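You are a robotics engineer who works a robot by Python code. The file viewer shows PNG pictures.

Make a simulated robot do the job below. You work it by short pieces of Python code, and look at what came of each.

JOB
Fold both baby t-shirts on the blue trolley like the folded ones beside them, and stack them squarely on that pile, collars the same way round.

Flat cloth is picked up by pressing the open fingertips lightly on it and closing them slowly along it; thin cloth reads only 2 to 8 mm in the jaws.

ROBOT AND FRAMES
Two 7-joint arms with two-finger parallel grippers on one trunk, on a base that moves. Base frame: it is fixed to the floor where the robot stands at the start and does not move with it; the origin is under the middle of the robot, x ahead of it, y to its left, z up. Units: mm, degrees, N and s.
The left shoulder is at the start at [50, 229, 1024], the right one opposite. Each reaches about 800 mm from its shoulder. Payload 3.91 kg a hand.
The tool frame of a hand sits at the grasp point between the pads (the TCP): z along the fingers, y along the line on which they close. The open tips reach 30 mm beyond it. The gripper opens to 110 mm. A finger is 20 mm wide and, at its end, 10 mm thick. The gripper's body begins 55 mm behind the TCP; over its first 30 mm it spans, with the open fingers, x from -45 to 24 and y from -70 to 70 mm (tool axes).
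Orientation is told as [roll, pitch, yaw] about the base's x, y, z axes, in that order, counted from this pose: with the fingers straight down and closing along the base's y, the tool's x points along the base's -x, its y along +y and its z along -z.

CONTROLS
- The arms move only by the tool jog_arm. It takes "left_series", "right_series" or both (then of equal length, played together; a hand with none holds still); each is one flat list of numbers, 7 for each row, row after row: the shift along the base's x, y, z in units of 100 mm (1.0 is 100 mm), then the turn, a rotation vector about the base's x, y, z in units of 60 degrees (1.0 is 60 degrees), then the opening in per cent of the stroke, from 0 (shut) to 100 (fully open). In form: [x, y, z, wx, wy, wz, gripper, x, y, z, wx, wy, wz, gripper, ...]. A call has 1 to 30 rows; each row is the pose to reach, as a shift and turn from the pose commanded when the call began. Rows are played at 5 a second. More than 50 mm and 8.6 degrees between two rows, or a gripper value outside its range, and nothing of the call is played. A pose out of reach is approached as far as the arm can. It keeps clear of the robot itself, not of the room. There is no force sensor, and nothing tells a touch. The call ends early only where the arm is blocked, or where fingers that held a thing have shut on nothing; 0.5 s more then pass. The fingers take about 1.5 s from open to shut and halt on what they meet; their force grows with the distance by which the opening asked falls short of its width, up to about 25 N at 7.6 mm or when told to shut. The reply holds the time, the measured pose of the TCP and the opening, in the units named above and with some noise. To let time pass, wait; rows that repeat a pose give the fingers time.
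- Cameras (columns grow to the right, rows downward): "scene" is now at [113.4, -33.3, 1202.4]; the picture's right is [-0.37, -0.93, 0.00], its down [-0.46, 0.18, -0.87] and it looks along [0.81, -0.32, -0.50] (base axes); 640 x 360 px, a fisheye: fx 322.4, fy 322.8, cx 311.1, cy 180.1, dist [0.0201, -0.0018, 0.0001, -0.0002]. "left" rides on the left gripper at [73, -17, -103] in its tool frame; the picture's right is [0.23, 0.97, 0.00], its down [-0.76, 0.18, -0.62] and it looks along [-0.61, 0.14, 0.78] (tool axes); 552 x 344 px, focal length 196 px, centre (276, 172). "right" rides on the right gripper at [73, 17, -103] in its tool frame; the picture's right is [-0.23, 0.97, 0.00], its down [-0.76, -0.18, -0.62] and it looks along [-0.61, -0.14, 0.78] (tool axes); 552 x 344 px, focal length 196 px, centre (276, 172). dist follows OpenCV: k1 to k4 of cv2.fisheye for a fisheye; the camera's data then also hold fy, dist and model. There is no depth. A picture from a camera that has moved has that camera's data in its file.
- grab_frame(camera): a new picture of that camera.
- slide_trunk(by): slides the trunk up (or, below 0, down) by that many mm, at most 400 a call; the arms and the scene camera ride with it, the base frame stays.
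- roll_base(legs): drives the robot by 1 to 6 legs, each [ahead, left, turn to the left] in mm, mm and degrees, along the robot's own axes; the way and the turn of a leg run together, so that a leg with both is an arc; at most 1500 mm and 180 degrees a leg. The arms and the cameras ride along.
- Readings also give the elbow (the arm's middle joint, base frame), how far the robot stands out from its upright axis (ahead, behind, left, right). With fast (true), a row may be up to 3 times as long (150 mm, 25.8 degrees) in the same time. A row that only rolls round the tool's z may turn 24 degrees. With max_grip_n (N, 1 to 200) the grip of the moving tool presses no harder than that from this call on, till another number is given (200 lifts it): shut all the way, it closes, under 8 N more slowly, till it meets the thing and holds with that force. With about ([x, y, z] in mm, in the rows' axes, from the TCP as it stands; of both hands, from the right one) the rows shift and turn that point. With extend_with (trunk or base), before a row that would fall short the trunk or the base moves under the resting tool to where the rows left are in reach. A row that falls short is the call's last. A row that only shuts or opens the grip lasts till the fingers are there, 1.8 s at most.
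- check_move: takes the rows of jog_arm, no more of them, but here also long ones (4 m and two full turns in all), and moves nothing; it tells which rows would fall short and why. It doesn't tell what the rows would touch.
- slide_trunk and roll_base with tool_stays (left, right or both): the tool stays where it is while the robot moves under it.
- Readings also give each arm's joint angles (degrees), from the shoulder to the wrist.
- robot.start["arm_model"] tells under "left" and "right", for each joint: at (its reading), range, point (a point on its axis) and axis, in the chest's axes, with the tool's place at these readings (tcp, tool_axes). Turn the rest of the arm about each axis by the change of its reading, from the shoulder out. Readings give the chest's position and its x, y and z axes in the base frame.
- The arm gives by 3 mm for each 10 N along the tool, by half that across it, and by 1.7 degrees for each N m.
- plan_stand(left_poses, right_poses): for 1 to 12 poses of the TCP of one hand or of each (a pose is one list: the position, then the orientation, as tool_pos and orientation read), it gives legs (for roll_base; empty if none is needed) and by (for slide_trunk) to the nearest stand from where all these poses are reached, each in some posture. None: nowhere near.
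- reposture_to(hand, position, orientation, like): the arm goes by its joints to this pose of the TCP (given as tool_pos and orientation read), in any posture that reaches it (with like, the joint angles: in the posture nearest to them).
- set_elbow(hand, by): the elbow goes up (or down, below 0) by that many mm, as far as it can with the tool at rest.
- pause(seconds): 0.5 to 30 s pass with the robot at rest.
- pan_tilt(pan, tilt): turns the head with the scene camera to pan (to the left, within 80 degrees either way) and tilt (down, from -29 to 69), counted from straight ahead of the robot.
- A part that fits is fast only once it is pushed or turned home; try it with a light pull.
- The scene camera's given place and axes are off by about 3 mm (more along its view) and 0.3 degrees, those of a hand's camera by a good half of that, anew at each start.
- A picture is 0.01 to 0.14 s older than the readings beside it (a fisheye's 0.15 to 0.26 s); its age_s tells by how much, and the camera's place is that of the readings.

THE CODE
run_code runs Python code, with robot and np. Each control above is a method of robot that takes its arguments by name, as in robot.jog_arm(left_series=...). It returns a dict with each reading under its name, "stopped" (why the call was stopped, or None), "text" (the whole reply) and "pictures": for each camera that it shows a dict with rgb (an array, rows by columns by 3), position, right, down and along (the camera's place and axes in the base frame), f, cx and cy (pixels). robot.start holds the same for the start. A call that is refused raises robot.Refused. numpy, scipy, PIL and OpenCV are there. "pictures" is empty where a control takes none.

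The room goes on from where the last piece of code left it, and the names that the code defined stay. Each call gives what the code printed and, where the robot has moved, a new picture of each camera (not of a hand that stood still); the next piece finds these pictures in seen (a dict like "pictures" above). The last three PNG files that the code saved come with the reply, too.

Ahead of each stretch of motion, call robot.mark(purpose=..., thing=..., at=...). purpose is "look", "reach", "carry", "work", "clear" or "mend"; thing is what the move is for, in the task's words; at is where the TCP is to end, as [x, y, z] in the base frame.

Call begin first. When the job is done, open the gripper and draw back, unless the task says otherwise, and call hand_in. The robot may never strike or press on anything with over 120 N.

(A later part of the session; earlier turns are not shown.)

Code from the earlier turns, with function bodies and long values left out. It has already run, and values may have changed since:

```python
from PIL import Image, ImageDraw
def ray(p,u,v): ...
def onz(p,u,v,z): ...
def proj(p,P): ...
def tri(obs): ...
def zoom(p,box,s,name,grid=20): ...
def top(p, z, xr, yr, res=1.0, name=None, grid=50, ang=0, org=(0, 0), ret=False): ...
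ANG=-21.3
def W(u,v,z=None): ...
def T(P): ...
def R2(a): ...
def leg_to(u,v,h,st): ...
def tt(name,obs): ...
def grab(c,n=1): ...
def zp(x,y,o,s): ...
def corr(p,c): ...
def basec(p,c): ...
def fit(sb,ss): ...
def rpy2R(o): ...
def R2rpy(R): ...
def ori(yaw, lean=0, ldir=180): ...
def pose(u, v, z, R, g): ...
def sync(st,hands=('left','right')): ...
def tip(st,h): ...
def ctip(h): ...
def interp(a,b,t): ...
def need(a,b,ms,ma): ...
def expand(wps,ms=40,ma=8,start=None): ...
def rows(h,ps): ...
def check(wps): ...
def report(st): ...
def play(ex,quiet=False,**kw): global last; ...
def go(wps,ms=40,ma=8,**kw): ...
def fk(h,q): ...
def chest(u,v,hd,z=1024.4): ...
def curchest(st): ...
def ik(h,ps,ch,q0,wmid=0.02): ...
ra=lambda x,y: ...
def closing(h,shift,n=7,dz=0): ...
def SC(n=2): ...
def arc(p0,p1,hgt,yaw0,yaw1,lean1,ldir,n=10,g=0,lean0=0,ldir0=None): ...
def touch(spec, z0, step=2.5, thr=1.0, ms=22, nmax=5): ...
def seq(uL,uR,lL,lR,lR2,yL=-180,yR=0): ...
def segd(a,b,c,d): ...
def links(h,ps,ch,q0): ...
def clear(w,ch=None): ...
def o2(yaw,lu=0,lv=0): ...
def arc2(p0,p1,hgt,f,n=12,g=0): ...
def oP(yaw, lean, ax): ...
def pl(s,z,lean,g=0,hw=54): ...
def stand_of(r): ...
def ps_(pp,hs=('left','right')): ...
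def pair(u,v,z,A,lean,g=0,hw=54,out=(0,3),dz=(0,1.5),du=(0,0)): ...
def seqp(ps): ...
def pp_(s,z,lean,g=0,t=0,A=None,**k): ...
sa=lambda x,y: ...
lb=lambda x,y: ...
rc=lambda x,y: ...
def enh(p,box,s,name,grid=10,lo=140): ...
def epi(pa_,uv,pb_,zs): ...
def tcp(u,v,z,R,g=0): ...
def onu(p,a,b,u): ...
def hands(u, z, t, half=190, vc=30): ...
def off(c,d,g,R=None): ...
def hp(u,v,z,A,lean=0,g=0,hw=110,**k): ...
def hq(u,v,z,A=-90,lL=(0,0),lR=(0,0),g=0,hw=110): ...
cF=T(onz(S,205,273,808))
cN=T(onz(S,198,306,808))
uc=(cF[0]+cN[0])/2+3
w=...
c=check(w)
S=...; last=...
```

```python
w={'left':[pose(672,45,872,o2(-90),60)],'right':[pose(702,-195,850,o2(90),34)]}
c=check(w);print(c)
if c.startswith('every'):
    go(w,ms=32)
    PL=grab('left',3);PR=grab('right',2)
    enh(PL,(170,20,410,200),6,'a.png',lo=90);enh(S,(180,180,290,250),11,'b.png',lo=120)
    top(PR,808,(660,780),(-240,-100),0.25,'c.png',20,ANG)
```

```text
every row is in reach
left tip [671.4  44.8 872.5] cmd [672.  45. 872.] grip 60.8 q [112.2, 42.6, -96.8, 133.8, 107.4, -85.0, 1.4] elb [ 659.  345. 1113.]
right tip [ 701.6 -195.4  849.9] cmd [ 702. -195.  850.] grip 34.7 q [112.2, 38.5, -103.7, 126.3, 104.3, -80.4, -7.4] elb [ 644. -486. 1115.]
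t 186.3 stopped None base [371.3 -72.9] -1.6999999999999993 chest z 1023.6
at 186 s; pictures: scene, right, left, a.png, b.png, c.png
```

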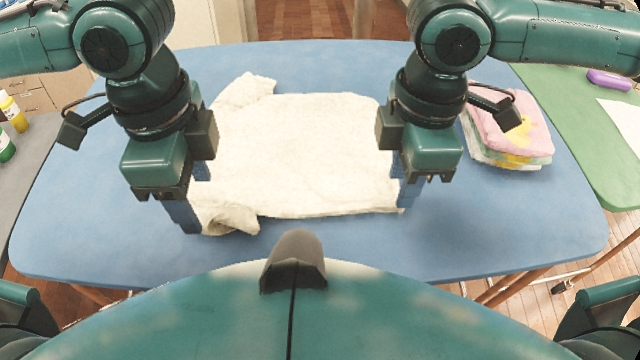

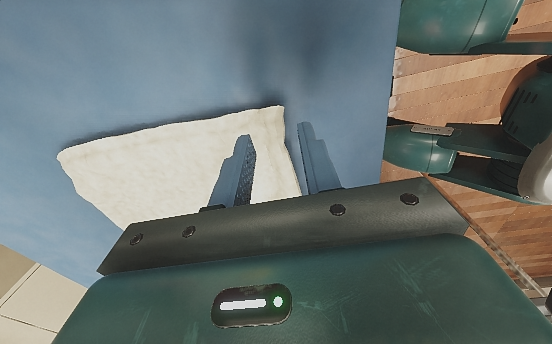

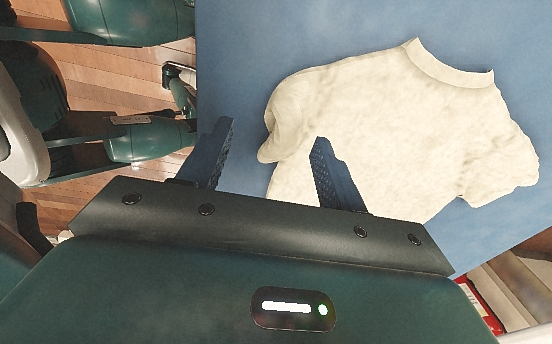

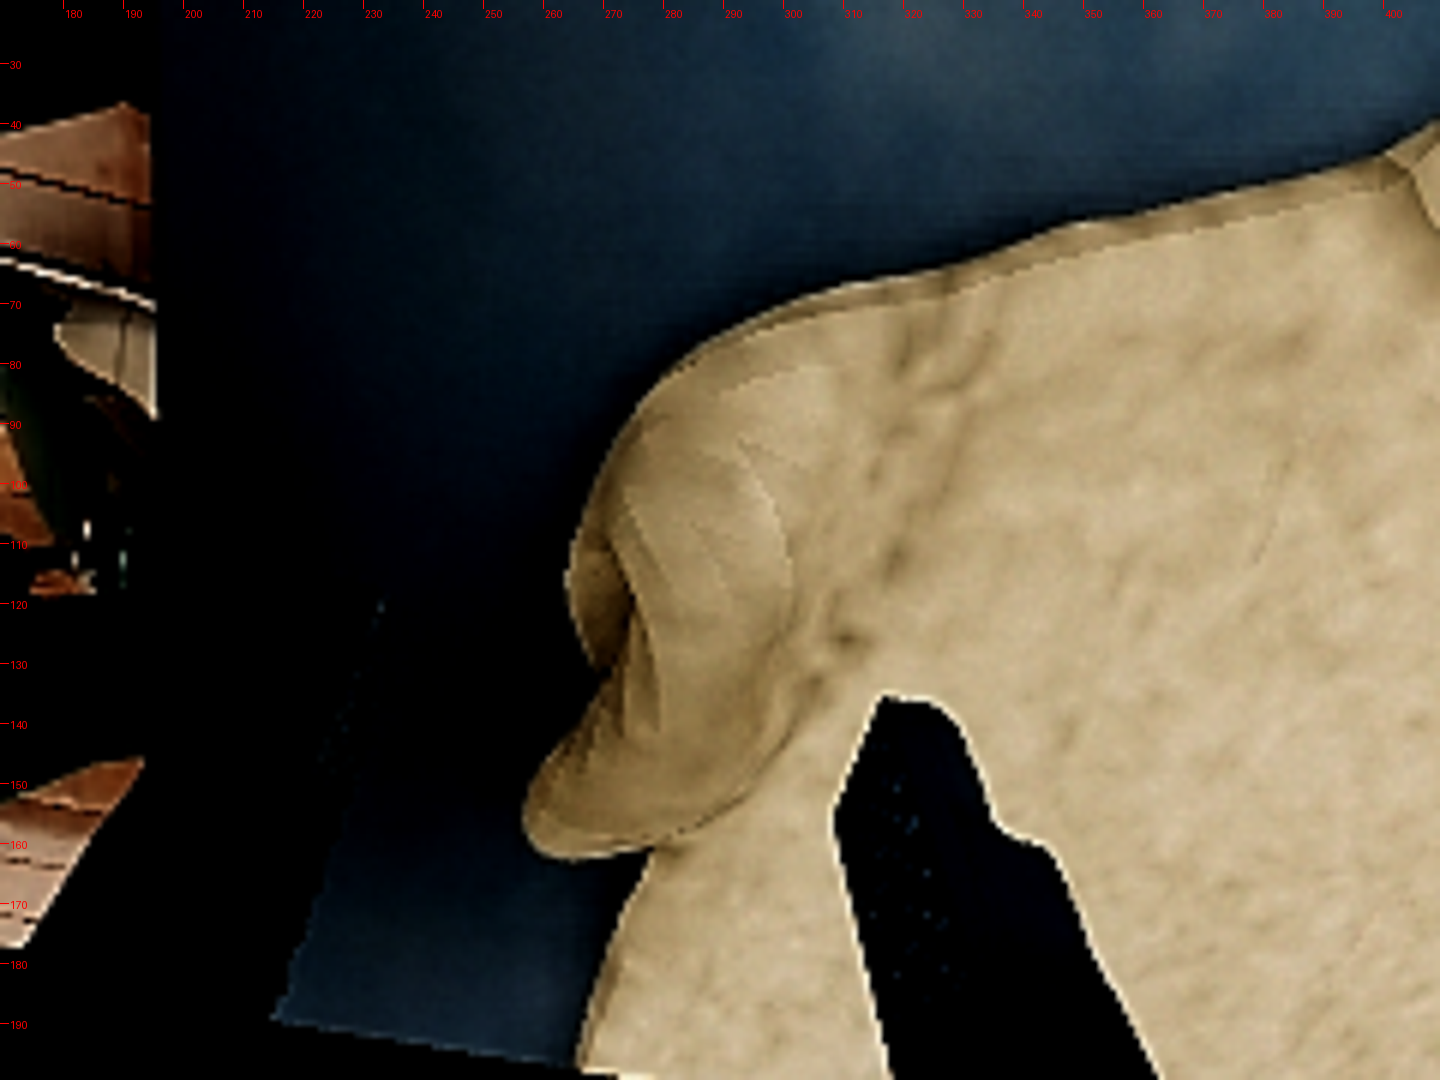

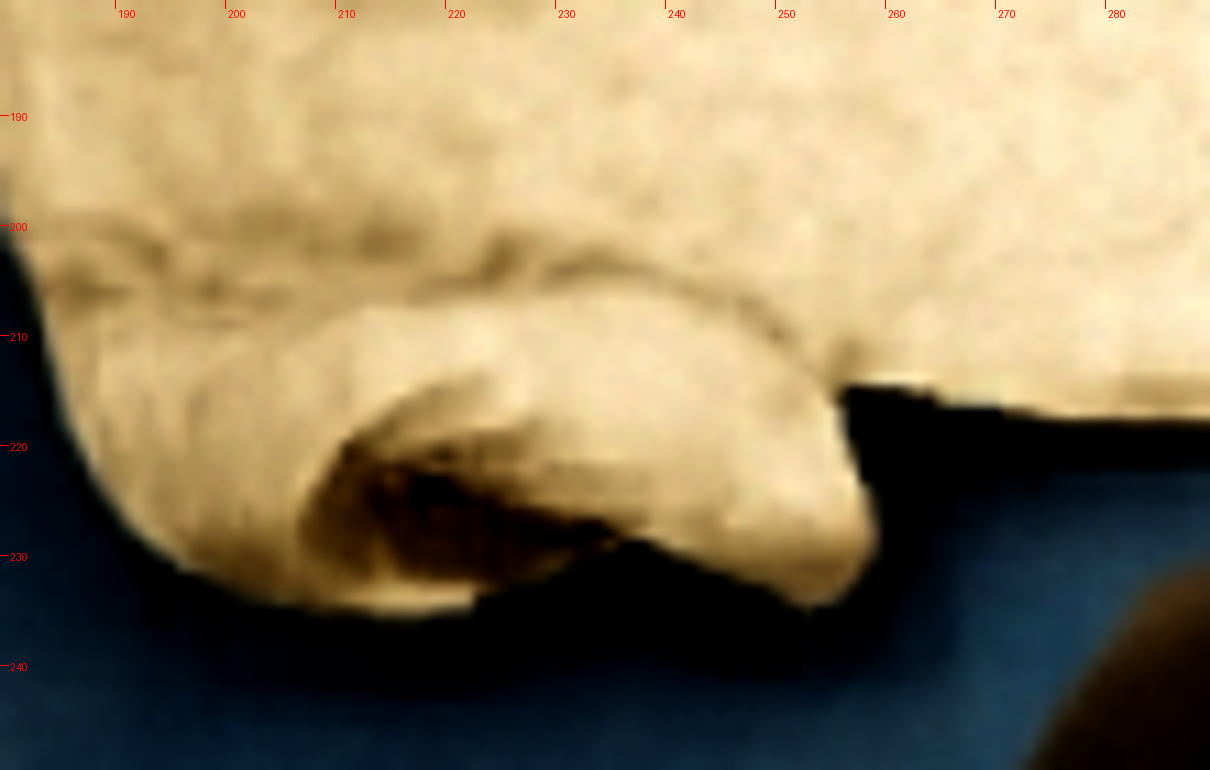

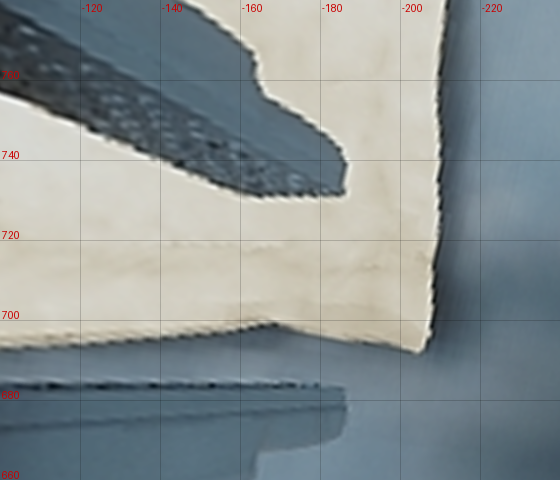

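```python
print([T(onz(PL,*uv,810)).round() for uv in((263.5,116),(269,100),(277,85),(268,130))])
robot.mark(purpose="reach",thing="near sleeve and hem corner of the white t-shirt",at=[float(x) for x in W(674,50,834)])
touch({'left':(675,50,o2(-98,-3,0),36),'right':(707,-190,o2(90,-1,0),34)},{'left':802.5,'right':804},ms=16,step=2)
robot.mark(purpose="work",thing="fold the near side of the white t-shirt in",at=[float(x) for x in W(799,50,845)])
play({'left':closing('left',[13,-2]),'right':closing('right',[13,0])})
enh(grab('left'),(200,60,400,210),5,'a.png',0,lo=60);enh(grab('right'),(170,70,370,220),4,'b.png',0,lo=60)
```

```text
[array([659.,  35., 810.]), array([661.,  52., 810.]), array([666.,  68., 810.]), array([667.,  21., 810.])]
{'left': (802.5, 0.6), 'right': (804, 0.8)}
{'left': (800.5, 2.2), 'right': (802, 2.4)}
left tip [674.9  49.4 802.7] cmd [675.   50.  800.5] grip 35.8 q [103.5, 42.8, -104.1, 137.5, 89.8, -79.7, -2.4] elb [ 670.  345. 1076.]
right tip [ 706.8 -189.9  804.4] cmd [ 707. -190.  802.] grip 34.4 q [107.5, 36.4, -108.4, 126.5, 95.6, -75.4, -4.6] elb [ 658. -478. 1097.]
t 188.4 stopped None base [371.3 -72.9] -1.6999999999999993 chest z 1024.4
left tip [687.4  46.9 803.4] cmd [688.   48.  800.5] grip 5.9 q [103.2, 42.4, -103.9, 135.0, 90.2, -79.8, -4.5] elb [ 670.  343. 1075.]
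right tip [ 719.8 -189.6  804.7] cmd [ 720. -190.  802.] grip 4.2 q [107.0, 36.2, -108.2, 123.6, 96.2, -75.7, -7.3] elb [ 659. -478. 1095.]
t 190.6 stopped None base [371.3 -72.9] -1.6999999999999993 chest z 1024.3
at 191 s; pictures: scene, right, left, a.png, b.png
```

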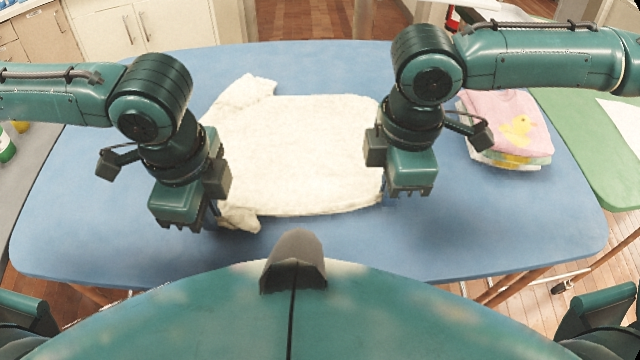

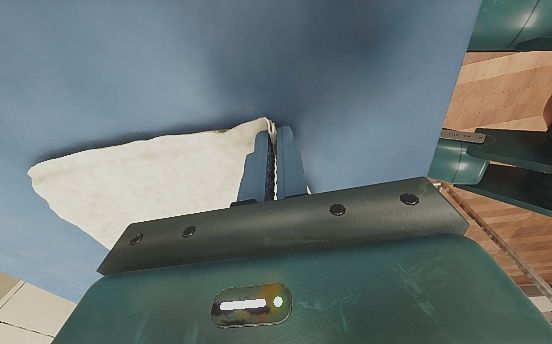

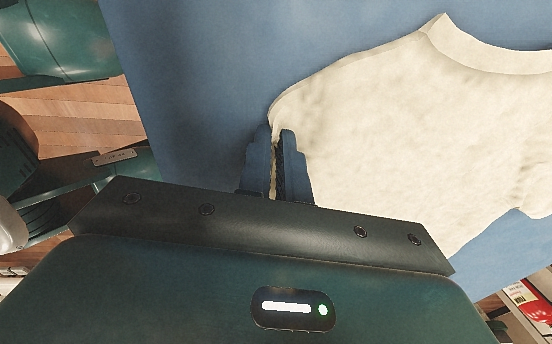

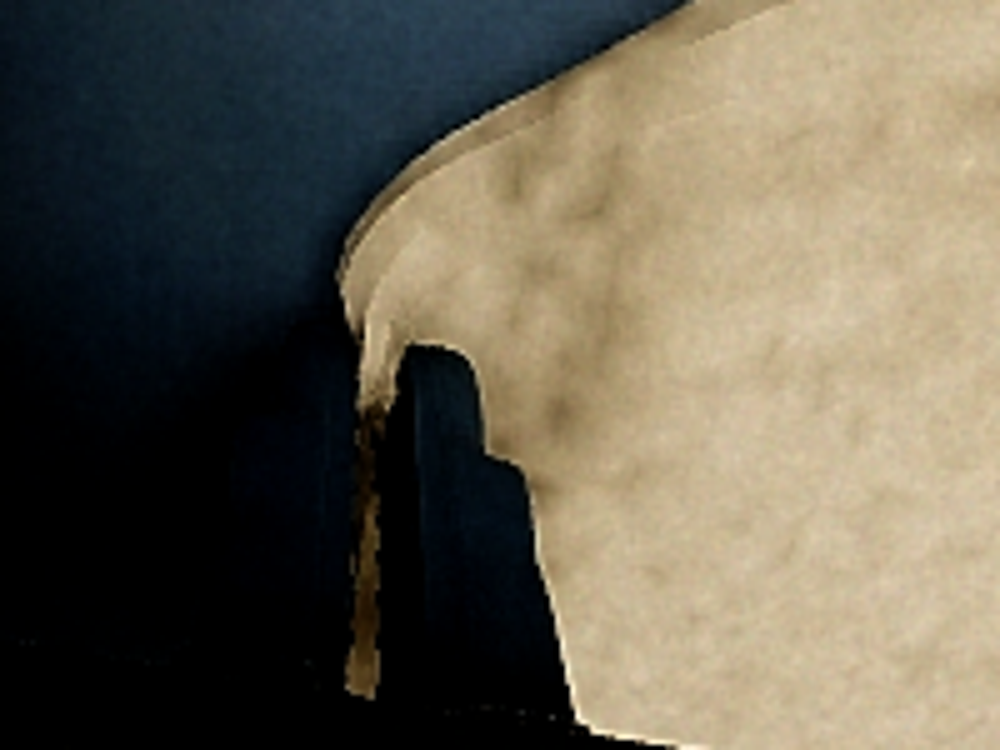

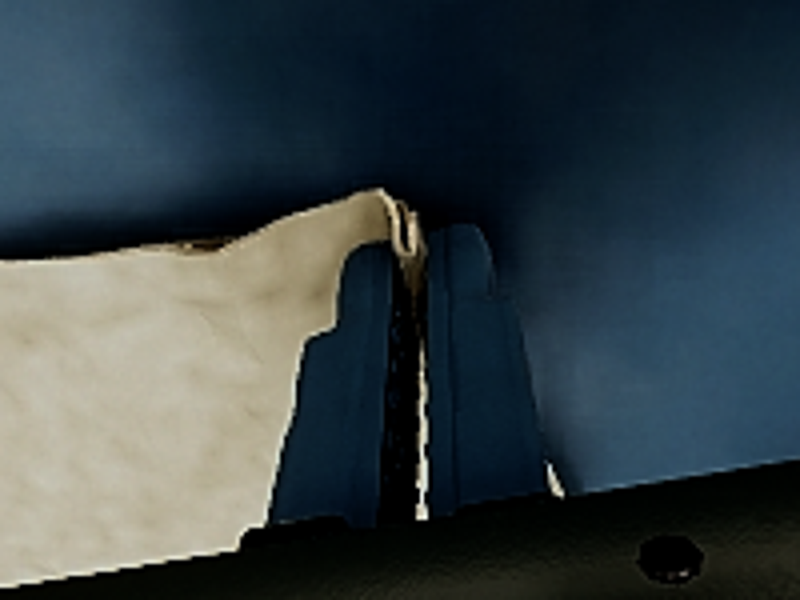

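```python
wl=arc2([688,48,803.5],[798,48,817],48,lambda t:o2(-98+16*t,-3+33*t,0),10)
wr=arc2([720,-190,805],[790,-190,816],28,lambda t:o2(90,-1+28*t,0),10)
c=check({'left':wl,'right':wr});print(c)
if c.startswith('every'):
    play({'left':wl,'right':wr})
    S=SC(2);top(S,810,(640,1060),(-260,200),0.42,'a.png',50,ANG);enh(grab('left',2),(150,30,400,210),5.5,'b.png',0,lo=60)
```

```text
every row is in reach
left tip [797.8  47.8 816.9] cmd [798.  48. 817.] grip 5.6 q [96.6, 27.5, -103.2, 80.1, 121.4, -99.4, -28.8] elb [ 714.  273. 1051.]
right tip [ 789.6 -190.4  815.9] cmd [ 790. -190.  816.] grip 3.6 q [98.8, 23.7, -105.3, 81.3, 121.4, -95.9, -37.2] elb [ 698. -417. 1063.]
t 193.2 stopped None base [371.3 -72.9] -1.6999999999999993 chest z 1023.2
at 193 s; pictures: scene, right, left, a.png, b.png
```

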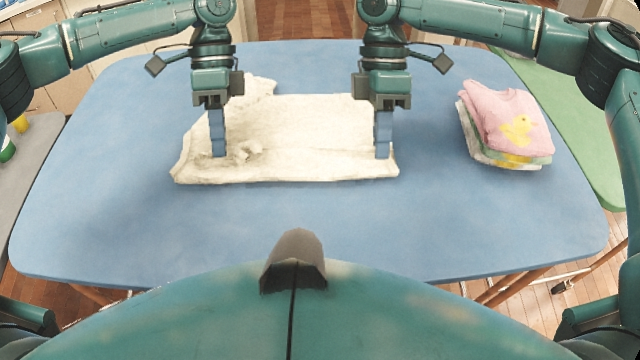

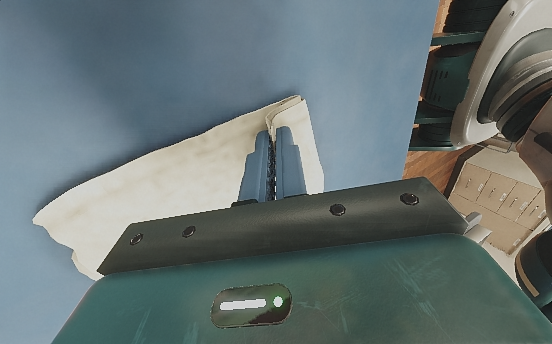

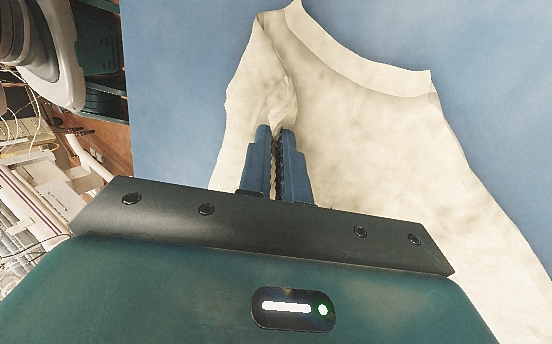

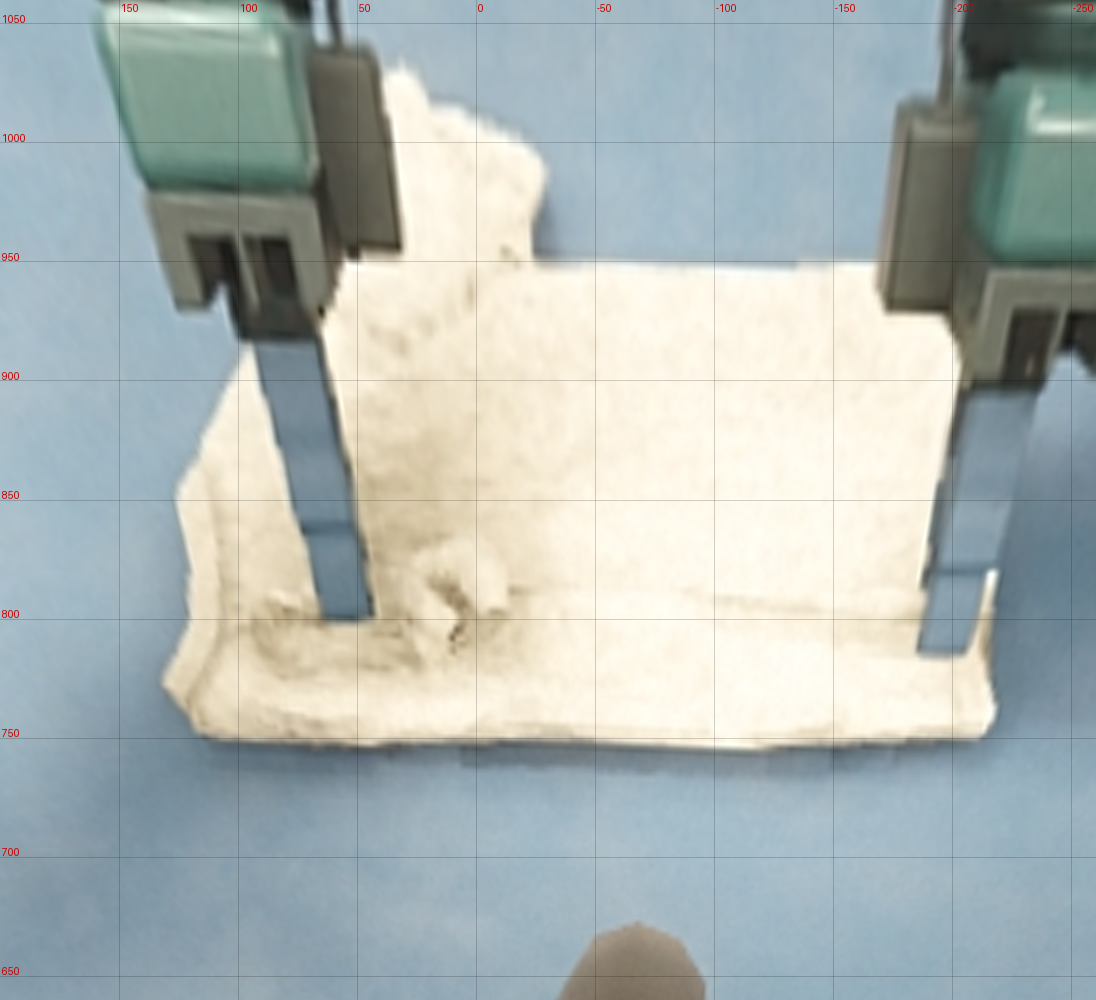

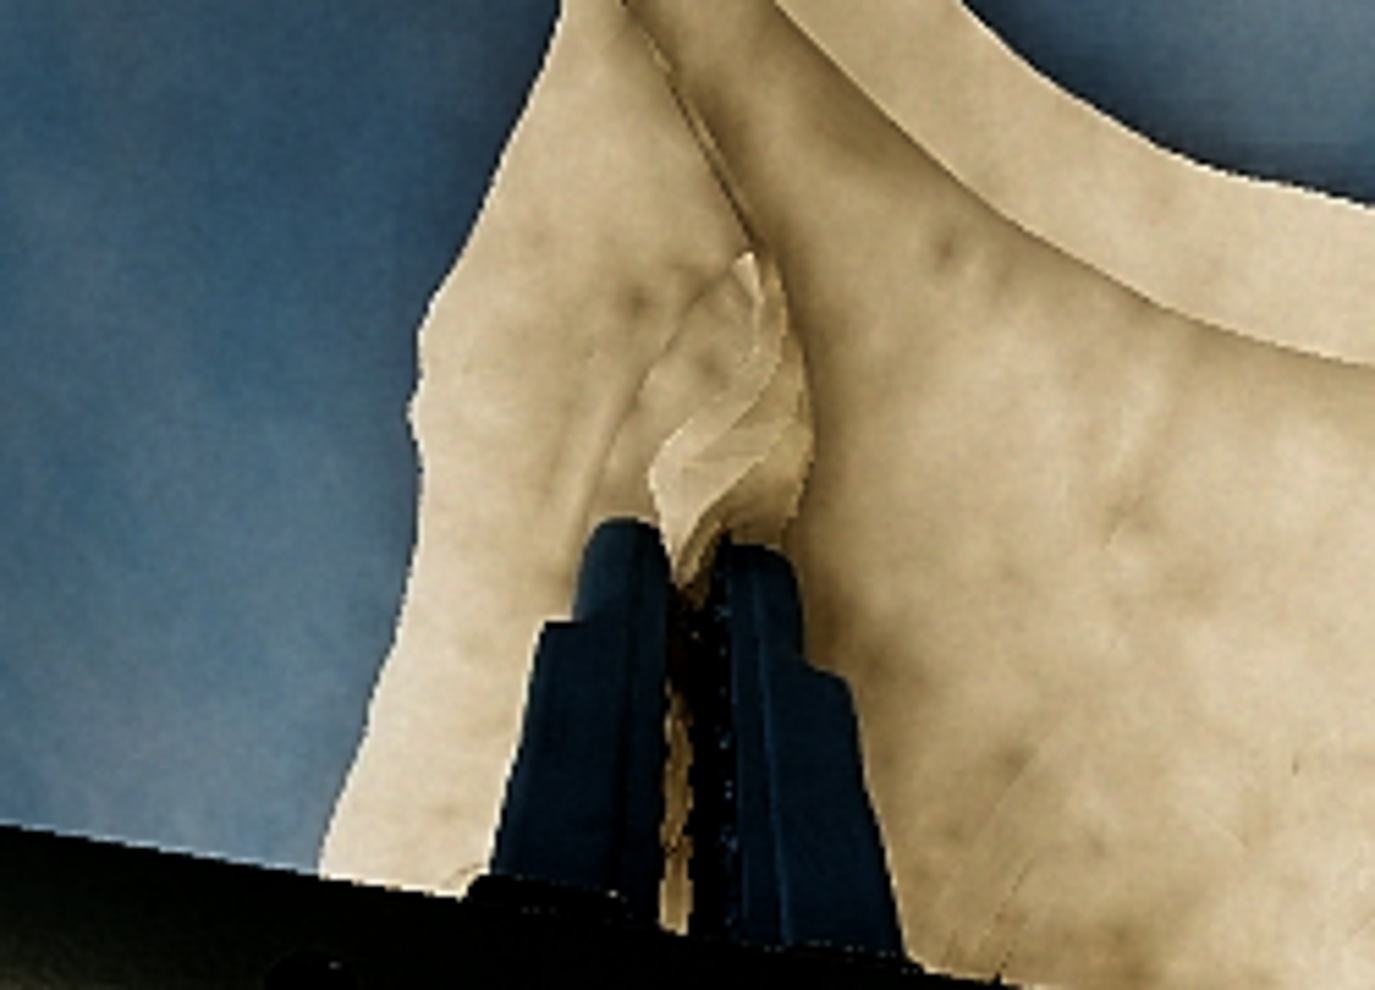

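```python
w={'left':[pose(799,48,816,o2(-84,18,0),0),pose(812,47,816,o2(-90,6,0),26),pose(812,47,816,o2(-90,6,0),26),pose(850,34,815,o2(-100,0,0),26),pose(890,24,817,o2(-105,0,0),26),pose(890,50,895,o2(-110,0,0),34)],
   'right':[pose(791,-190,815,o2(90,16,0),0),pose(803,-190,816,o2(90,8,0),24),pose(803,-190,816,o2(90,8,0),24),pose(830,-190,818,o2(90),26),pose(855,-190,845,o2(90),30),pose(900,-190,890,o2(90),34)]}
c=check(w);print(c)
if c.startswith('every'):
    robot.mark(purpose="work",thing="smooth the near sleeve of the white t-shirt",at=[float(x) for x in w['left'][4][0]])
    go(w,ms=[10,6,10,13,20,35])
    S=SC(3);PL=grab('left',2);enh(S,(160,100,300,200),9,'a.png',10,lo=130);enh(PL,(90,30,330,210),6,'b.png',10,lo=80)
```

```text
every row is in reach
left tip [890.1  50.5 894.4] cmd [890.  50. 895.] grip 33.9 q [107.1, 29.5, -99.0, 83.2, 104.7, -91.3, -55.4] elb [ 700.  283. 1102.]
right tip [ 901.3 -190.4  889.7] cmd [ 900. -190.  890.] grip 34.2 q [108.5, 21.3, -103.8, 74.8, 108.4, -88.4, -40.9] elb [ 691. -405. 1113.]
t 197.2 stopped None base [371.3 -72.9] -1.6999999999999993 chest z 1023.2
at 197 s; pictures: scene, right, left, a.png, b.png
```

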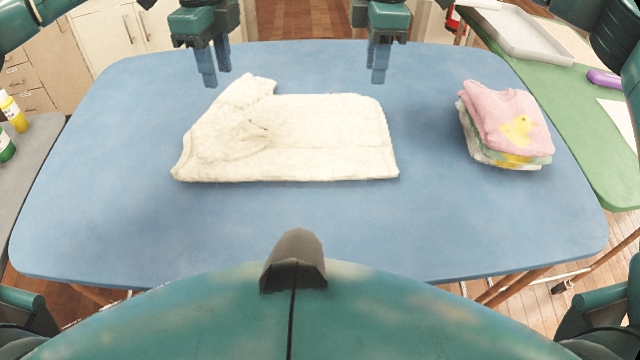

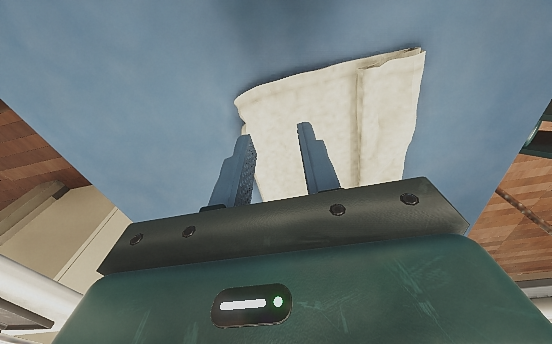

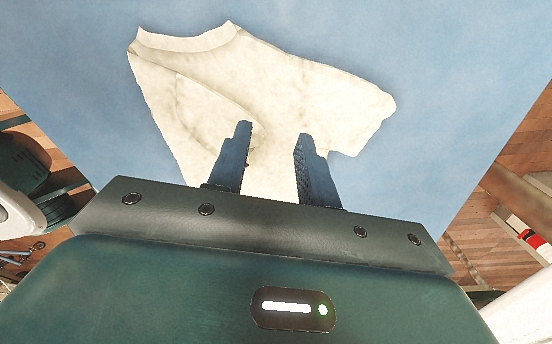

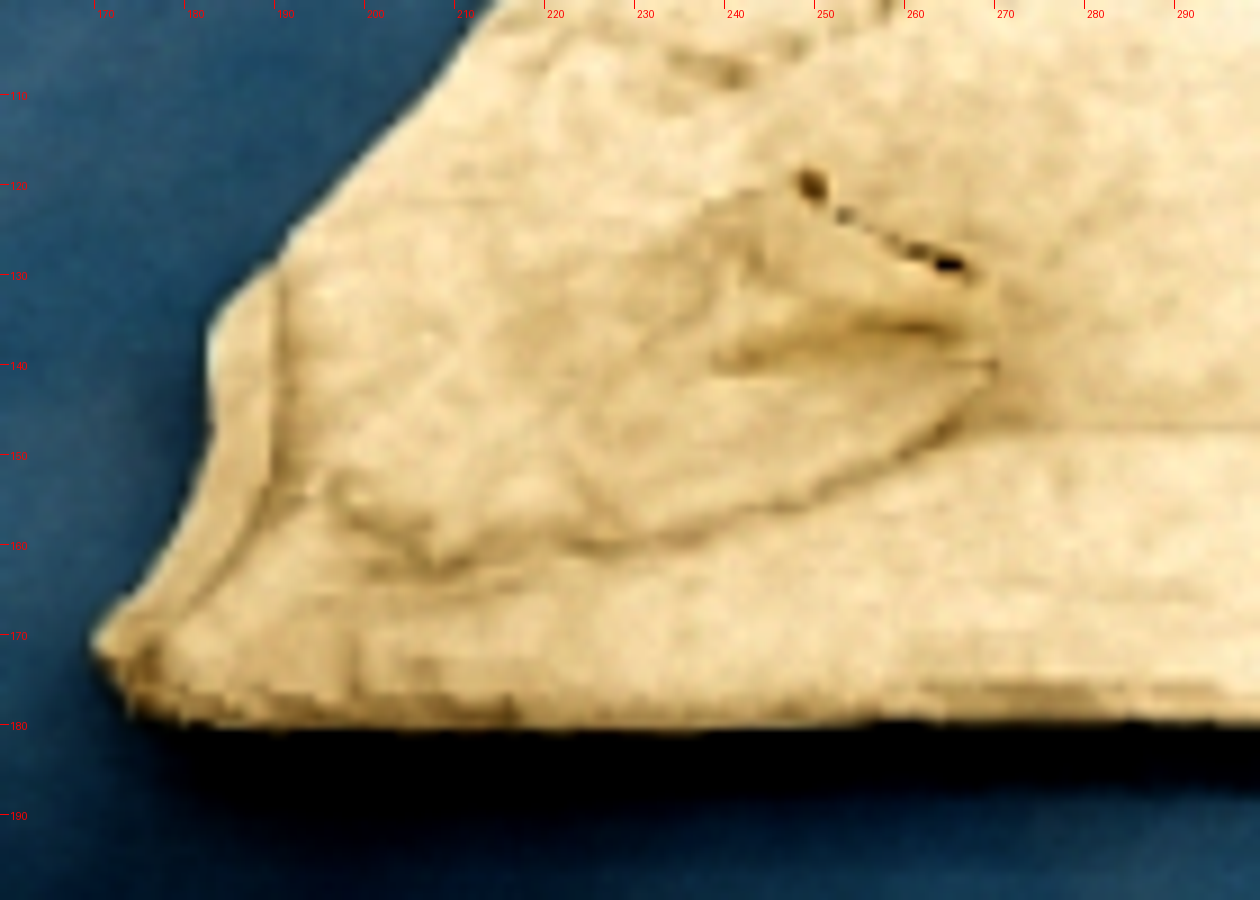

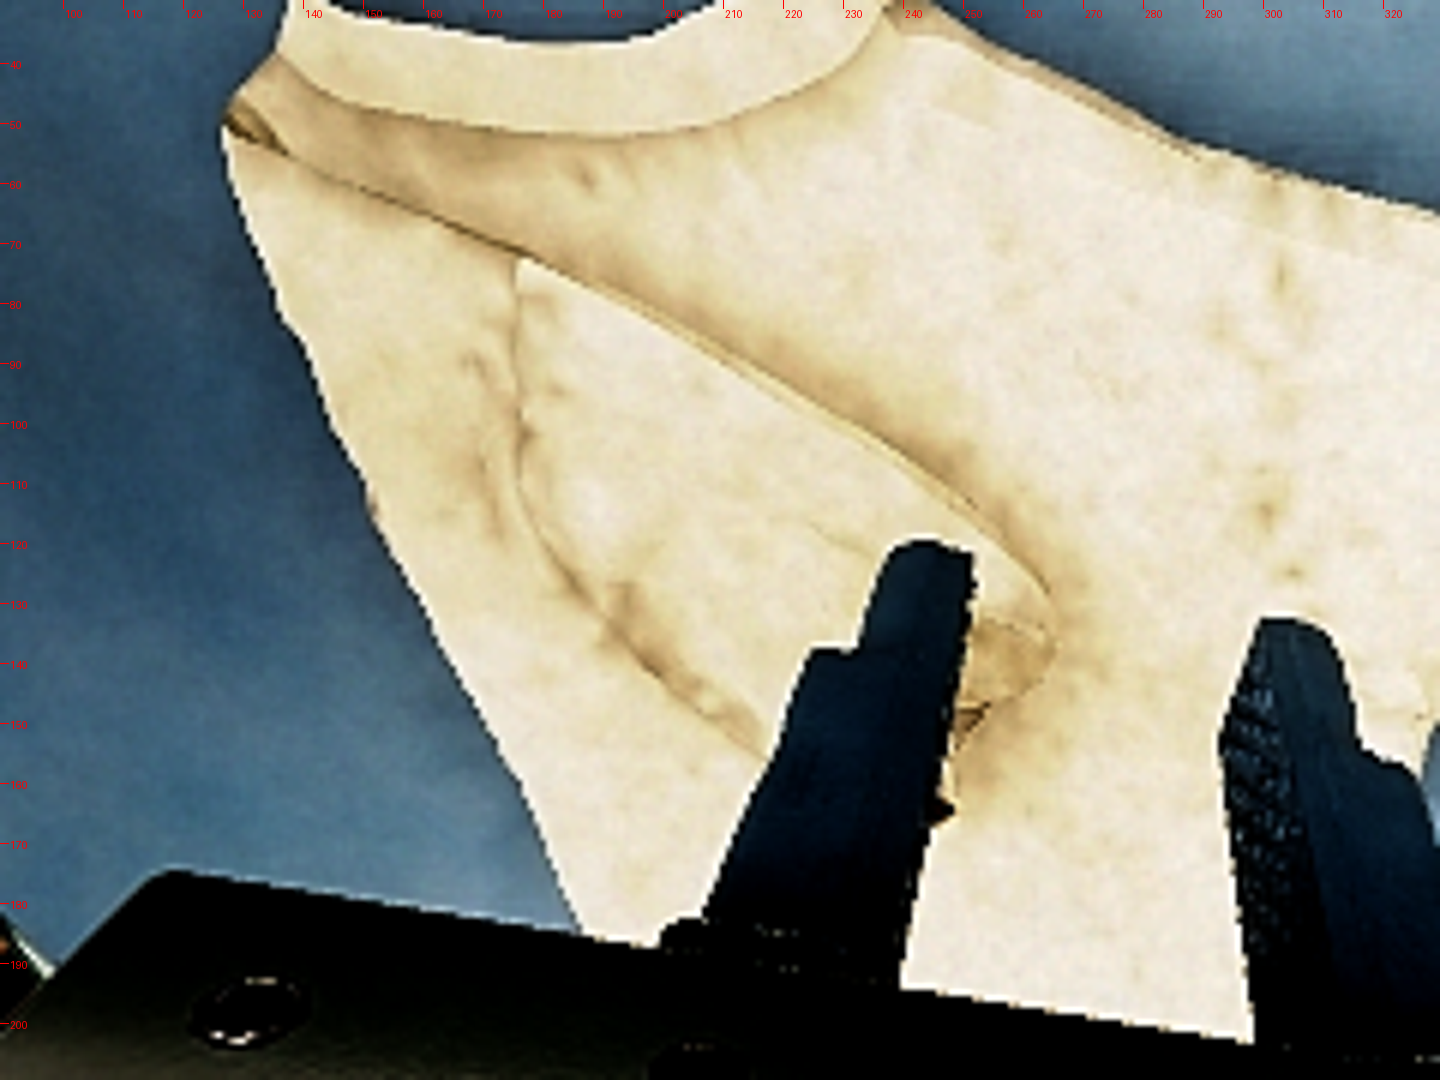

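```python
w={'left':[pose(1007,14,840,o2(-122,-2,0),34)],'right':[pose(940,-190,845,o2(90),36)]}
c=check({'left':w['left']+[pose(1010,12,803,o2(-122),34)],'right':w['right']+[pose(945,-190,804,o2(90),36)]});print(c)
if c.startswith('every'):
    robot.mark(purpose="reach",thing="far sleeve and hem corner of the white t-shirt",at=[float(x) for x in W(1008,14,833)])
    go(w,ms=30)
    PL=grab('left',2);PR=grab('right',2)
    ims=[np.array(top(PL,808,(900,1070),(-50,110),0.25,None,20,ANG)),np.array(top(PR,808,(830,1000),(-250,-90),0.25,None,20,ANG))]
    Image.fromarray(np.hstack(ims)).save('a.png');enh(PR,(200,60,360,200),7,'b.png',10,lo=60)
```

```text
every row is in reach
left tip [1007.2   13.8  838.9] cmd [1007.   14.  840.] grip 33.9 q [96.0, 6.1, -97.8, 37.2, 98.4, -88.8, -89.3] elb [ 736.  159. 1053.]
right tip [ 940.1 -190.9  843.9] cmd [ 940. -190.  845.] grip 34.2 q [102.1, 16.3, -104.5, 63.0, 105.3, -85.8, -47.4] elb [ 707. -379. 1082.]
t 198.9 stopped None base [371.3 -72.9] -1.6999999999999993 chest z 1023.2
at 199 s; pictures: scene, right, left, a.png, b.png
```

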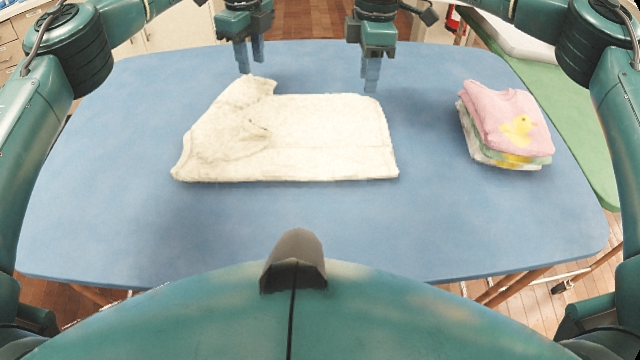

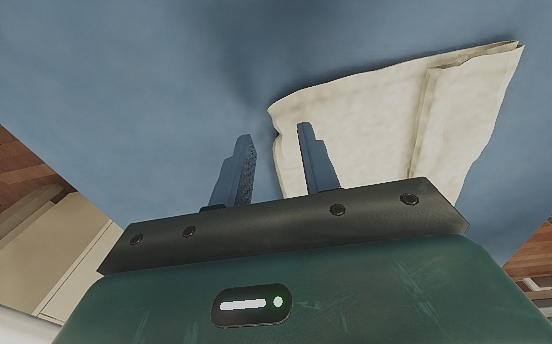

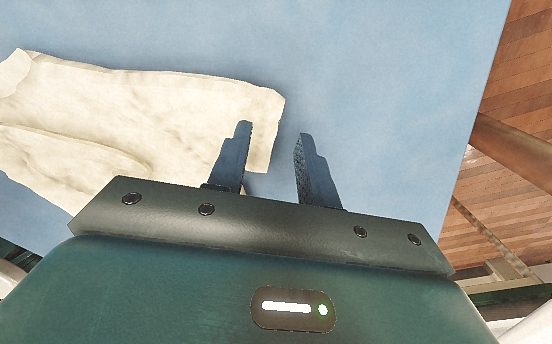

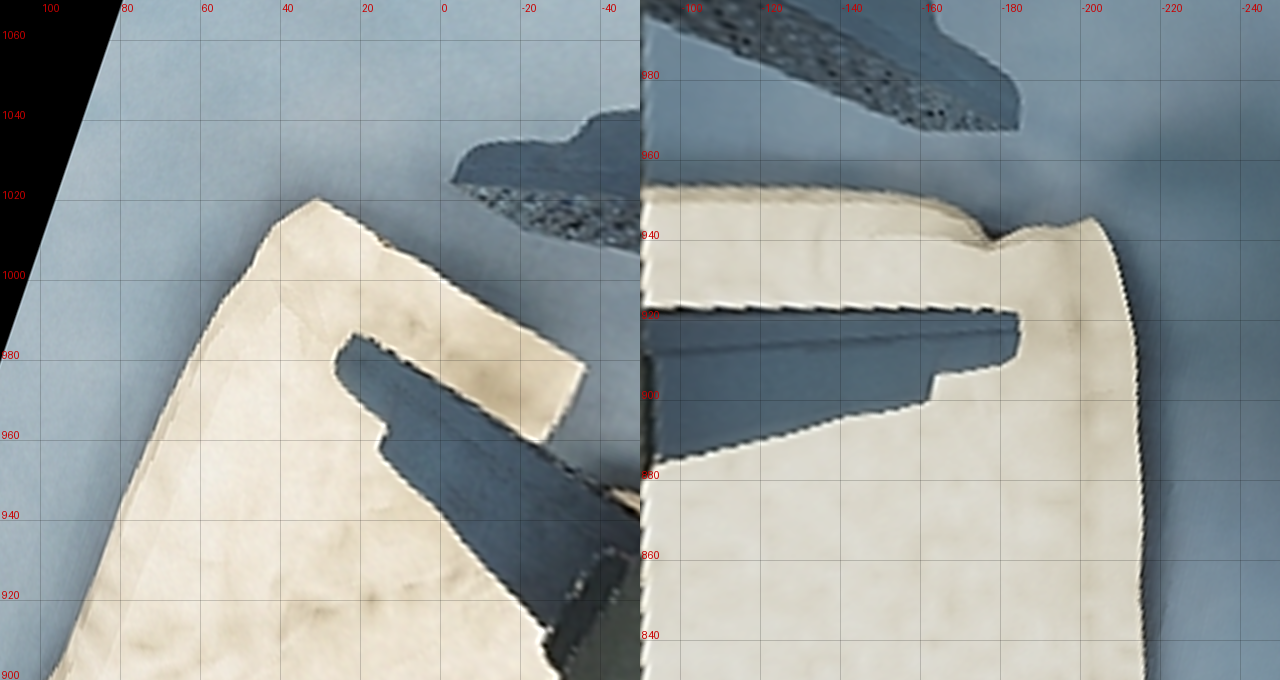

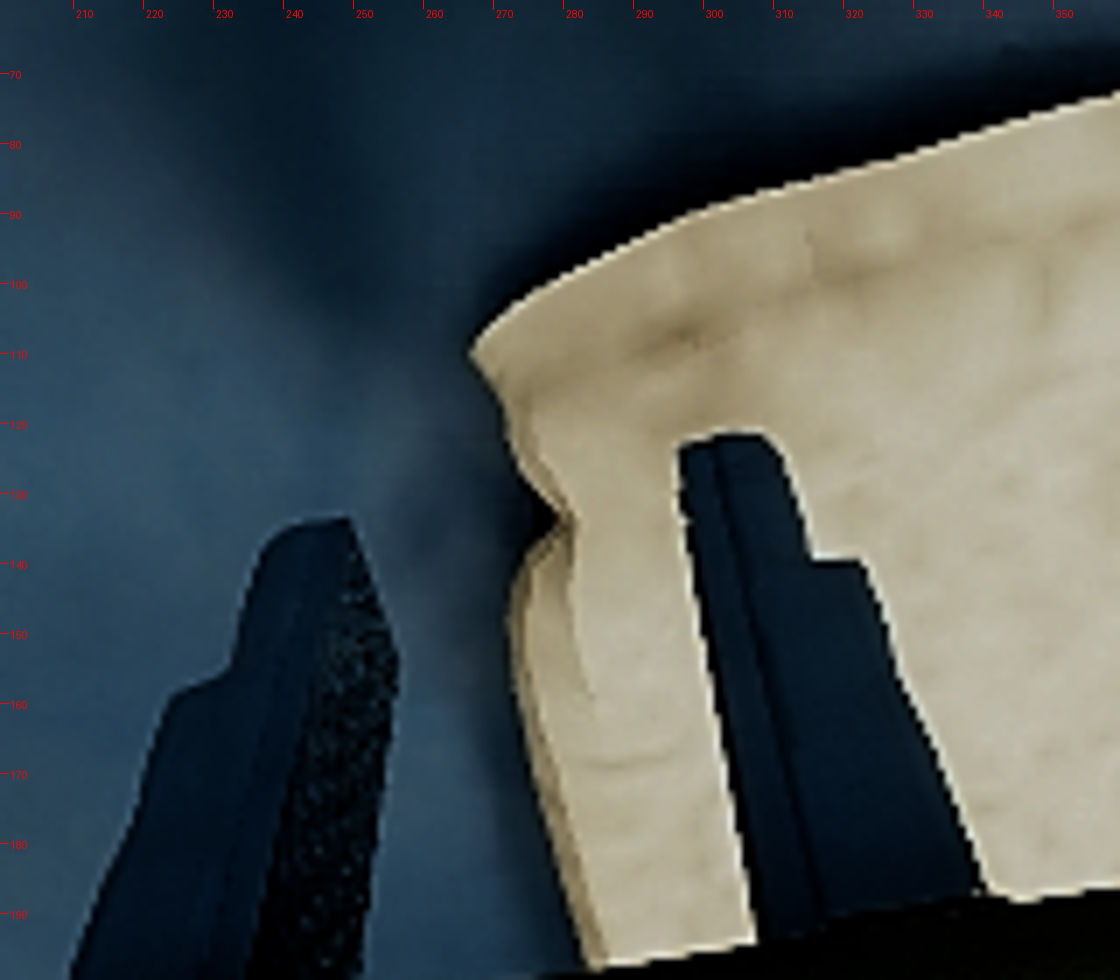

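```python
touch({'left':(995,7,o2(-122,1,0),34),'right':(937,-190,o2(90,1,0),36)},{'left':801.5,'right':803.5},ms=16,step=2)
robot.mark(purpose="work",thing="fold the far side of the white t-shirt in",at=[float(x) for x in W(809,12,848)])
play({'left':closing('left',14*np.array([-.85,.53]),dz=0.3),'right':closing('right',[-14,0],dz=0.3)})
if min(last['left_grip_width'],last['right_grip_width'])>1.5:
    a0=ctip('left');b0=ctip('right')
    wl=arc([a0[0],a0[1],804],[808,a0[1],819],74,-122,-58,24,180)
    wr=arc([b0[0],b0[1],806],[873,-192,816],22,90,90,25,180)
    c=check({'left':wl,'right':wr});print(c)
    if c.startswith('every'): play({'left':wl,'right':wr})
S=SC();top(S,812,(680,1000),(-260,200),0.42,'a.png',50,ANG);enh(grab('left',2),(150,0,440,210),5,'b.png',0,lo=60)
```

```text
{'left': (801.5, 1.9), 'right': (803.5, 2.5)}
left tip [994.7   7.4 803.4] cmd [995.    7.  801.5] grip 33.9 q [93.3, 5.1, -100.8, 37.0, 100.9, -87.4, -88.8] elb [ 738.  155. 1038.]
right tip [ 937.1 -190.9  806. ] cmd [ 937.  -190.   803.5] grip 33.9 q [98.8, 16.1, -106.4, 63.0, 104.7, -82.5, -47.4] elb [ 711. -378. 1064.]
t 200.0 stopped None base [371.3 -72.9] -1.6999999999999993 chest z 1023.7
left tip [983.6  13.6 804. ] cmd [983.1  14.4 801.8] grip 5.0 q [94.1, 9.5, -100.6, 45.5, 100.4, -86.5, -84.9] elb [ 736.  179. 1042.]
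right tip [ 924.  -190.5  806.5] cmd [ 923.  -190.   803.8] grip 4.2 q [99.4, 18.4, -106.2, 68.3, 104.2, -81.8, -44.5] elb [ 707. -390. 1067.]
t 201.8 stopped None base [371.3 -72.9] -1.6999999999999993 chest z 1023.4
every row is in reach
left tip [807.9  14.6 817.9] cmd [808.   14.4 819. ] grip 2.8 q [106.2, 33.7, -107.8, 123.4, 72.1, -76.5, 36.7] elb [ 692.  304. 1092.]
right tip [ 873.  -192.8  815.3] cmd [ 873. -192.  816.] grip 2.5 q [108.1, 32.1, -112.9, 109.7, 74.8, -66.6, -9.9] elb [ 669. -458. 1100.]
t 204.3 stopped None base [371.3 -72.9] -1.6999999999999993 chest z 1022.6
at 204 s; pictures: scene, right, left, a.png, b.png
```

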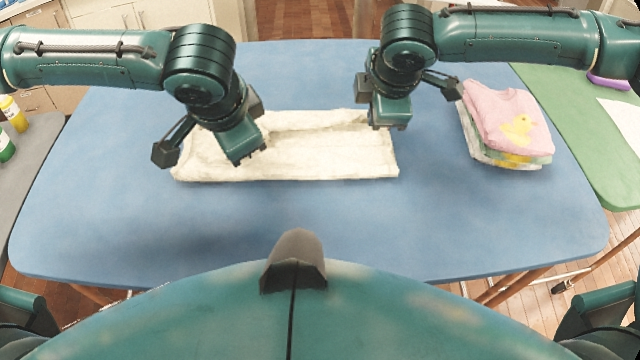

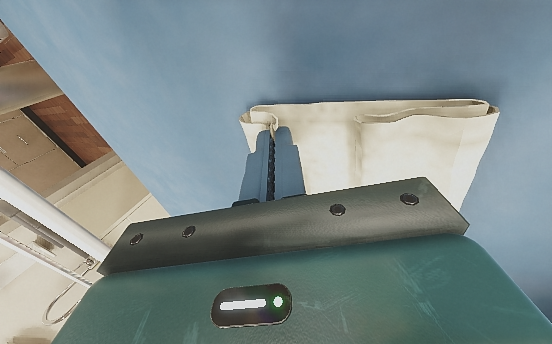

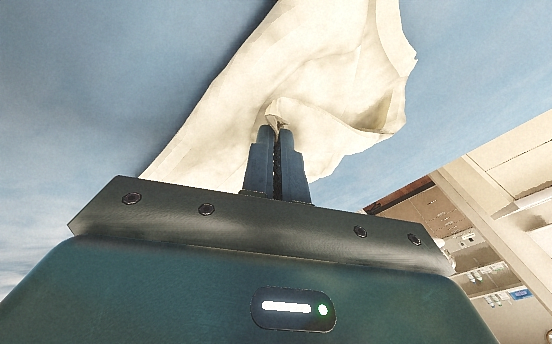

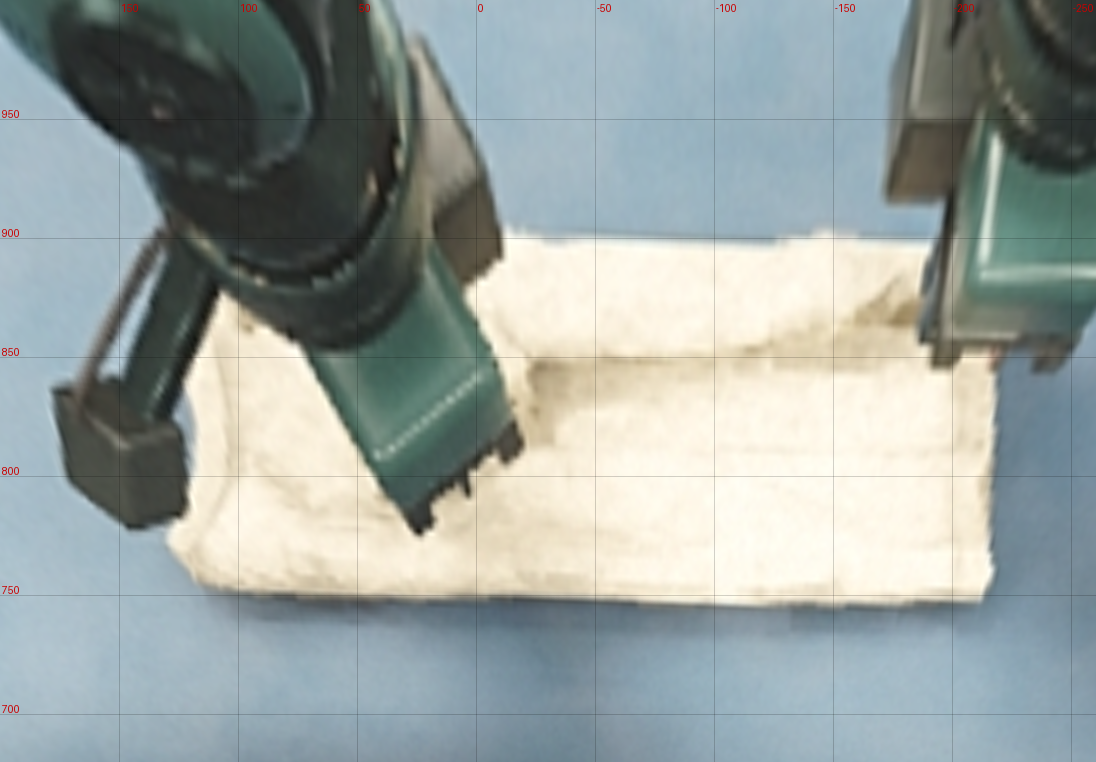

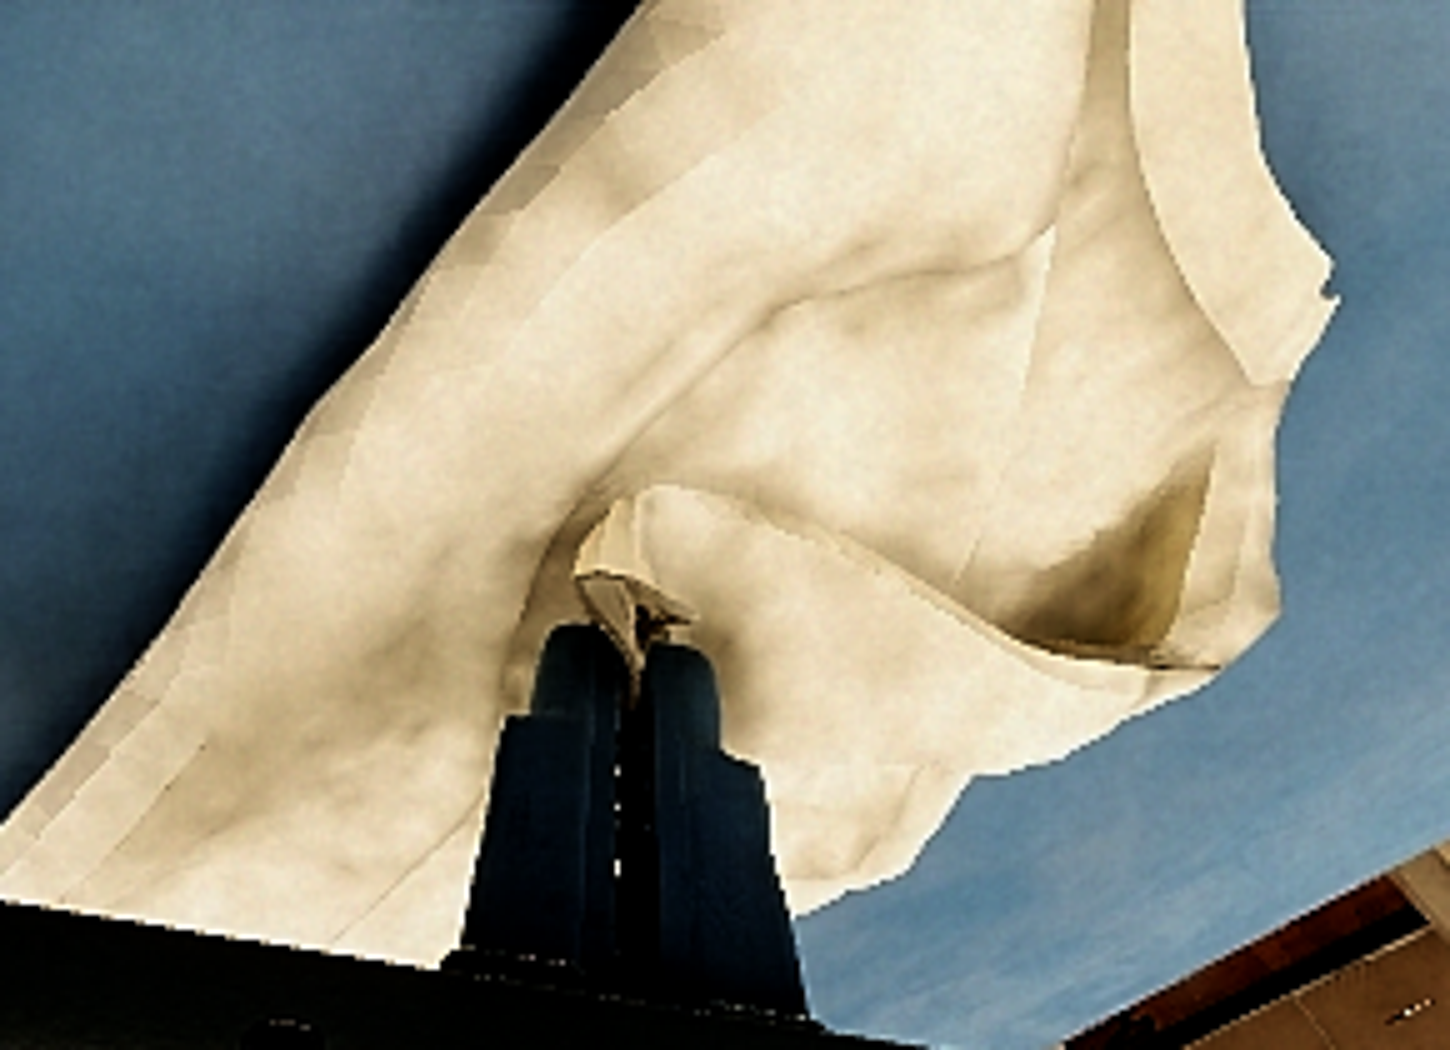

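```python
d=-np.array([.85,.53]);pl_=np.array([790,12.])
w={'left':[pose(800,13,824,ori(-58,24,180),0),pose(*pl_,819,ori(-58,16,180),0),pose(*(pl_+12*d),819,ori(-58,6,180),24),pose(*(pl_+12*d),819,ori(-58,6,180),24),pose(*(pl_+42*d),821,ori(-58),26),pose(775,0,880,ori(-80),34),pose(880,-30,915,ori(-160),36)],
   'right':[pose(865,-192,819,ori(90,25,180),0),pose(857,-192,816,ori(90,16,180),0),pose(845,-192,816,ori(90,7,180),24),pose(845,-192,816,ori(90,7,180),24),pose(817,-192,818,ori(90),26),pose(800,-200,875,ori(80),34),pose(770,-225,905,o2(10,-4,-4),36)]}
c=check(w);print(c)
if c.startswith('every'):
    go(w,ms=[10,10,6,10,12,35,35])
    S=SC(3);top(S,812,(680,1000),(-260,200),0.42,'a.png',50,ANG);enh(grab('left',2),(100,0,440,210),4.5,'b.png',0,lo=60)
```

```text
every row is in reach
left tip [879.9 -30.  914.7] cmd [880. -30. 915.] grip 34.7 q [104.2, 17.7, -90.8, 76.8, 102.6, -96.6, -98.3] elb [ 723.  223. 1096.]
right tip [ 770.5 -225.9  904.1] cmd [ 770. -225.  905.] grip 34.7 q [124.2, 42.3, -111.2, 114.8, 112.0, -77.6, 54.8] elb [ 610. -503. 1153.]
t 209.8 stopped None base [371.3 -72.9] -1.6999999999999993 chest z 1022.6
at 210 s; pictures: scene, right, left, a.png, b.png
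```

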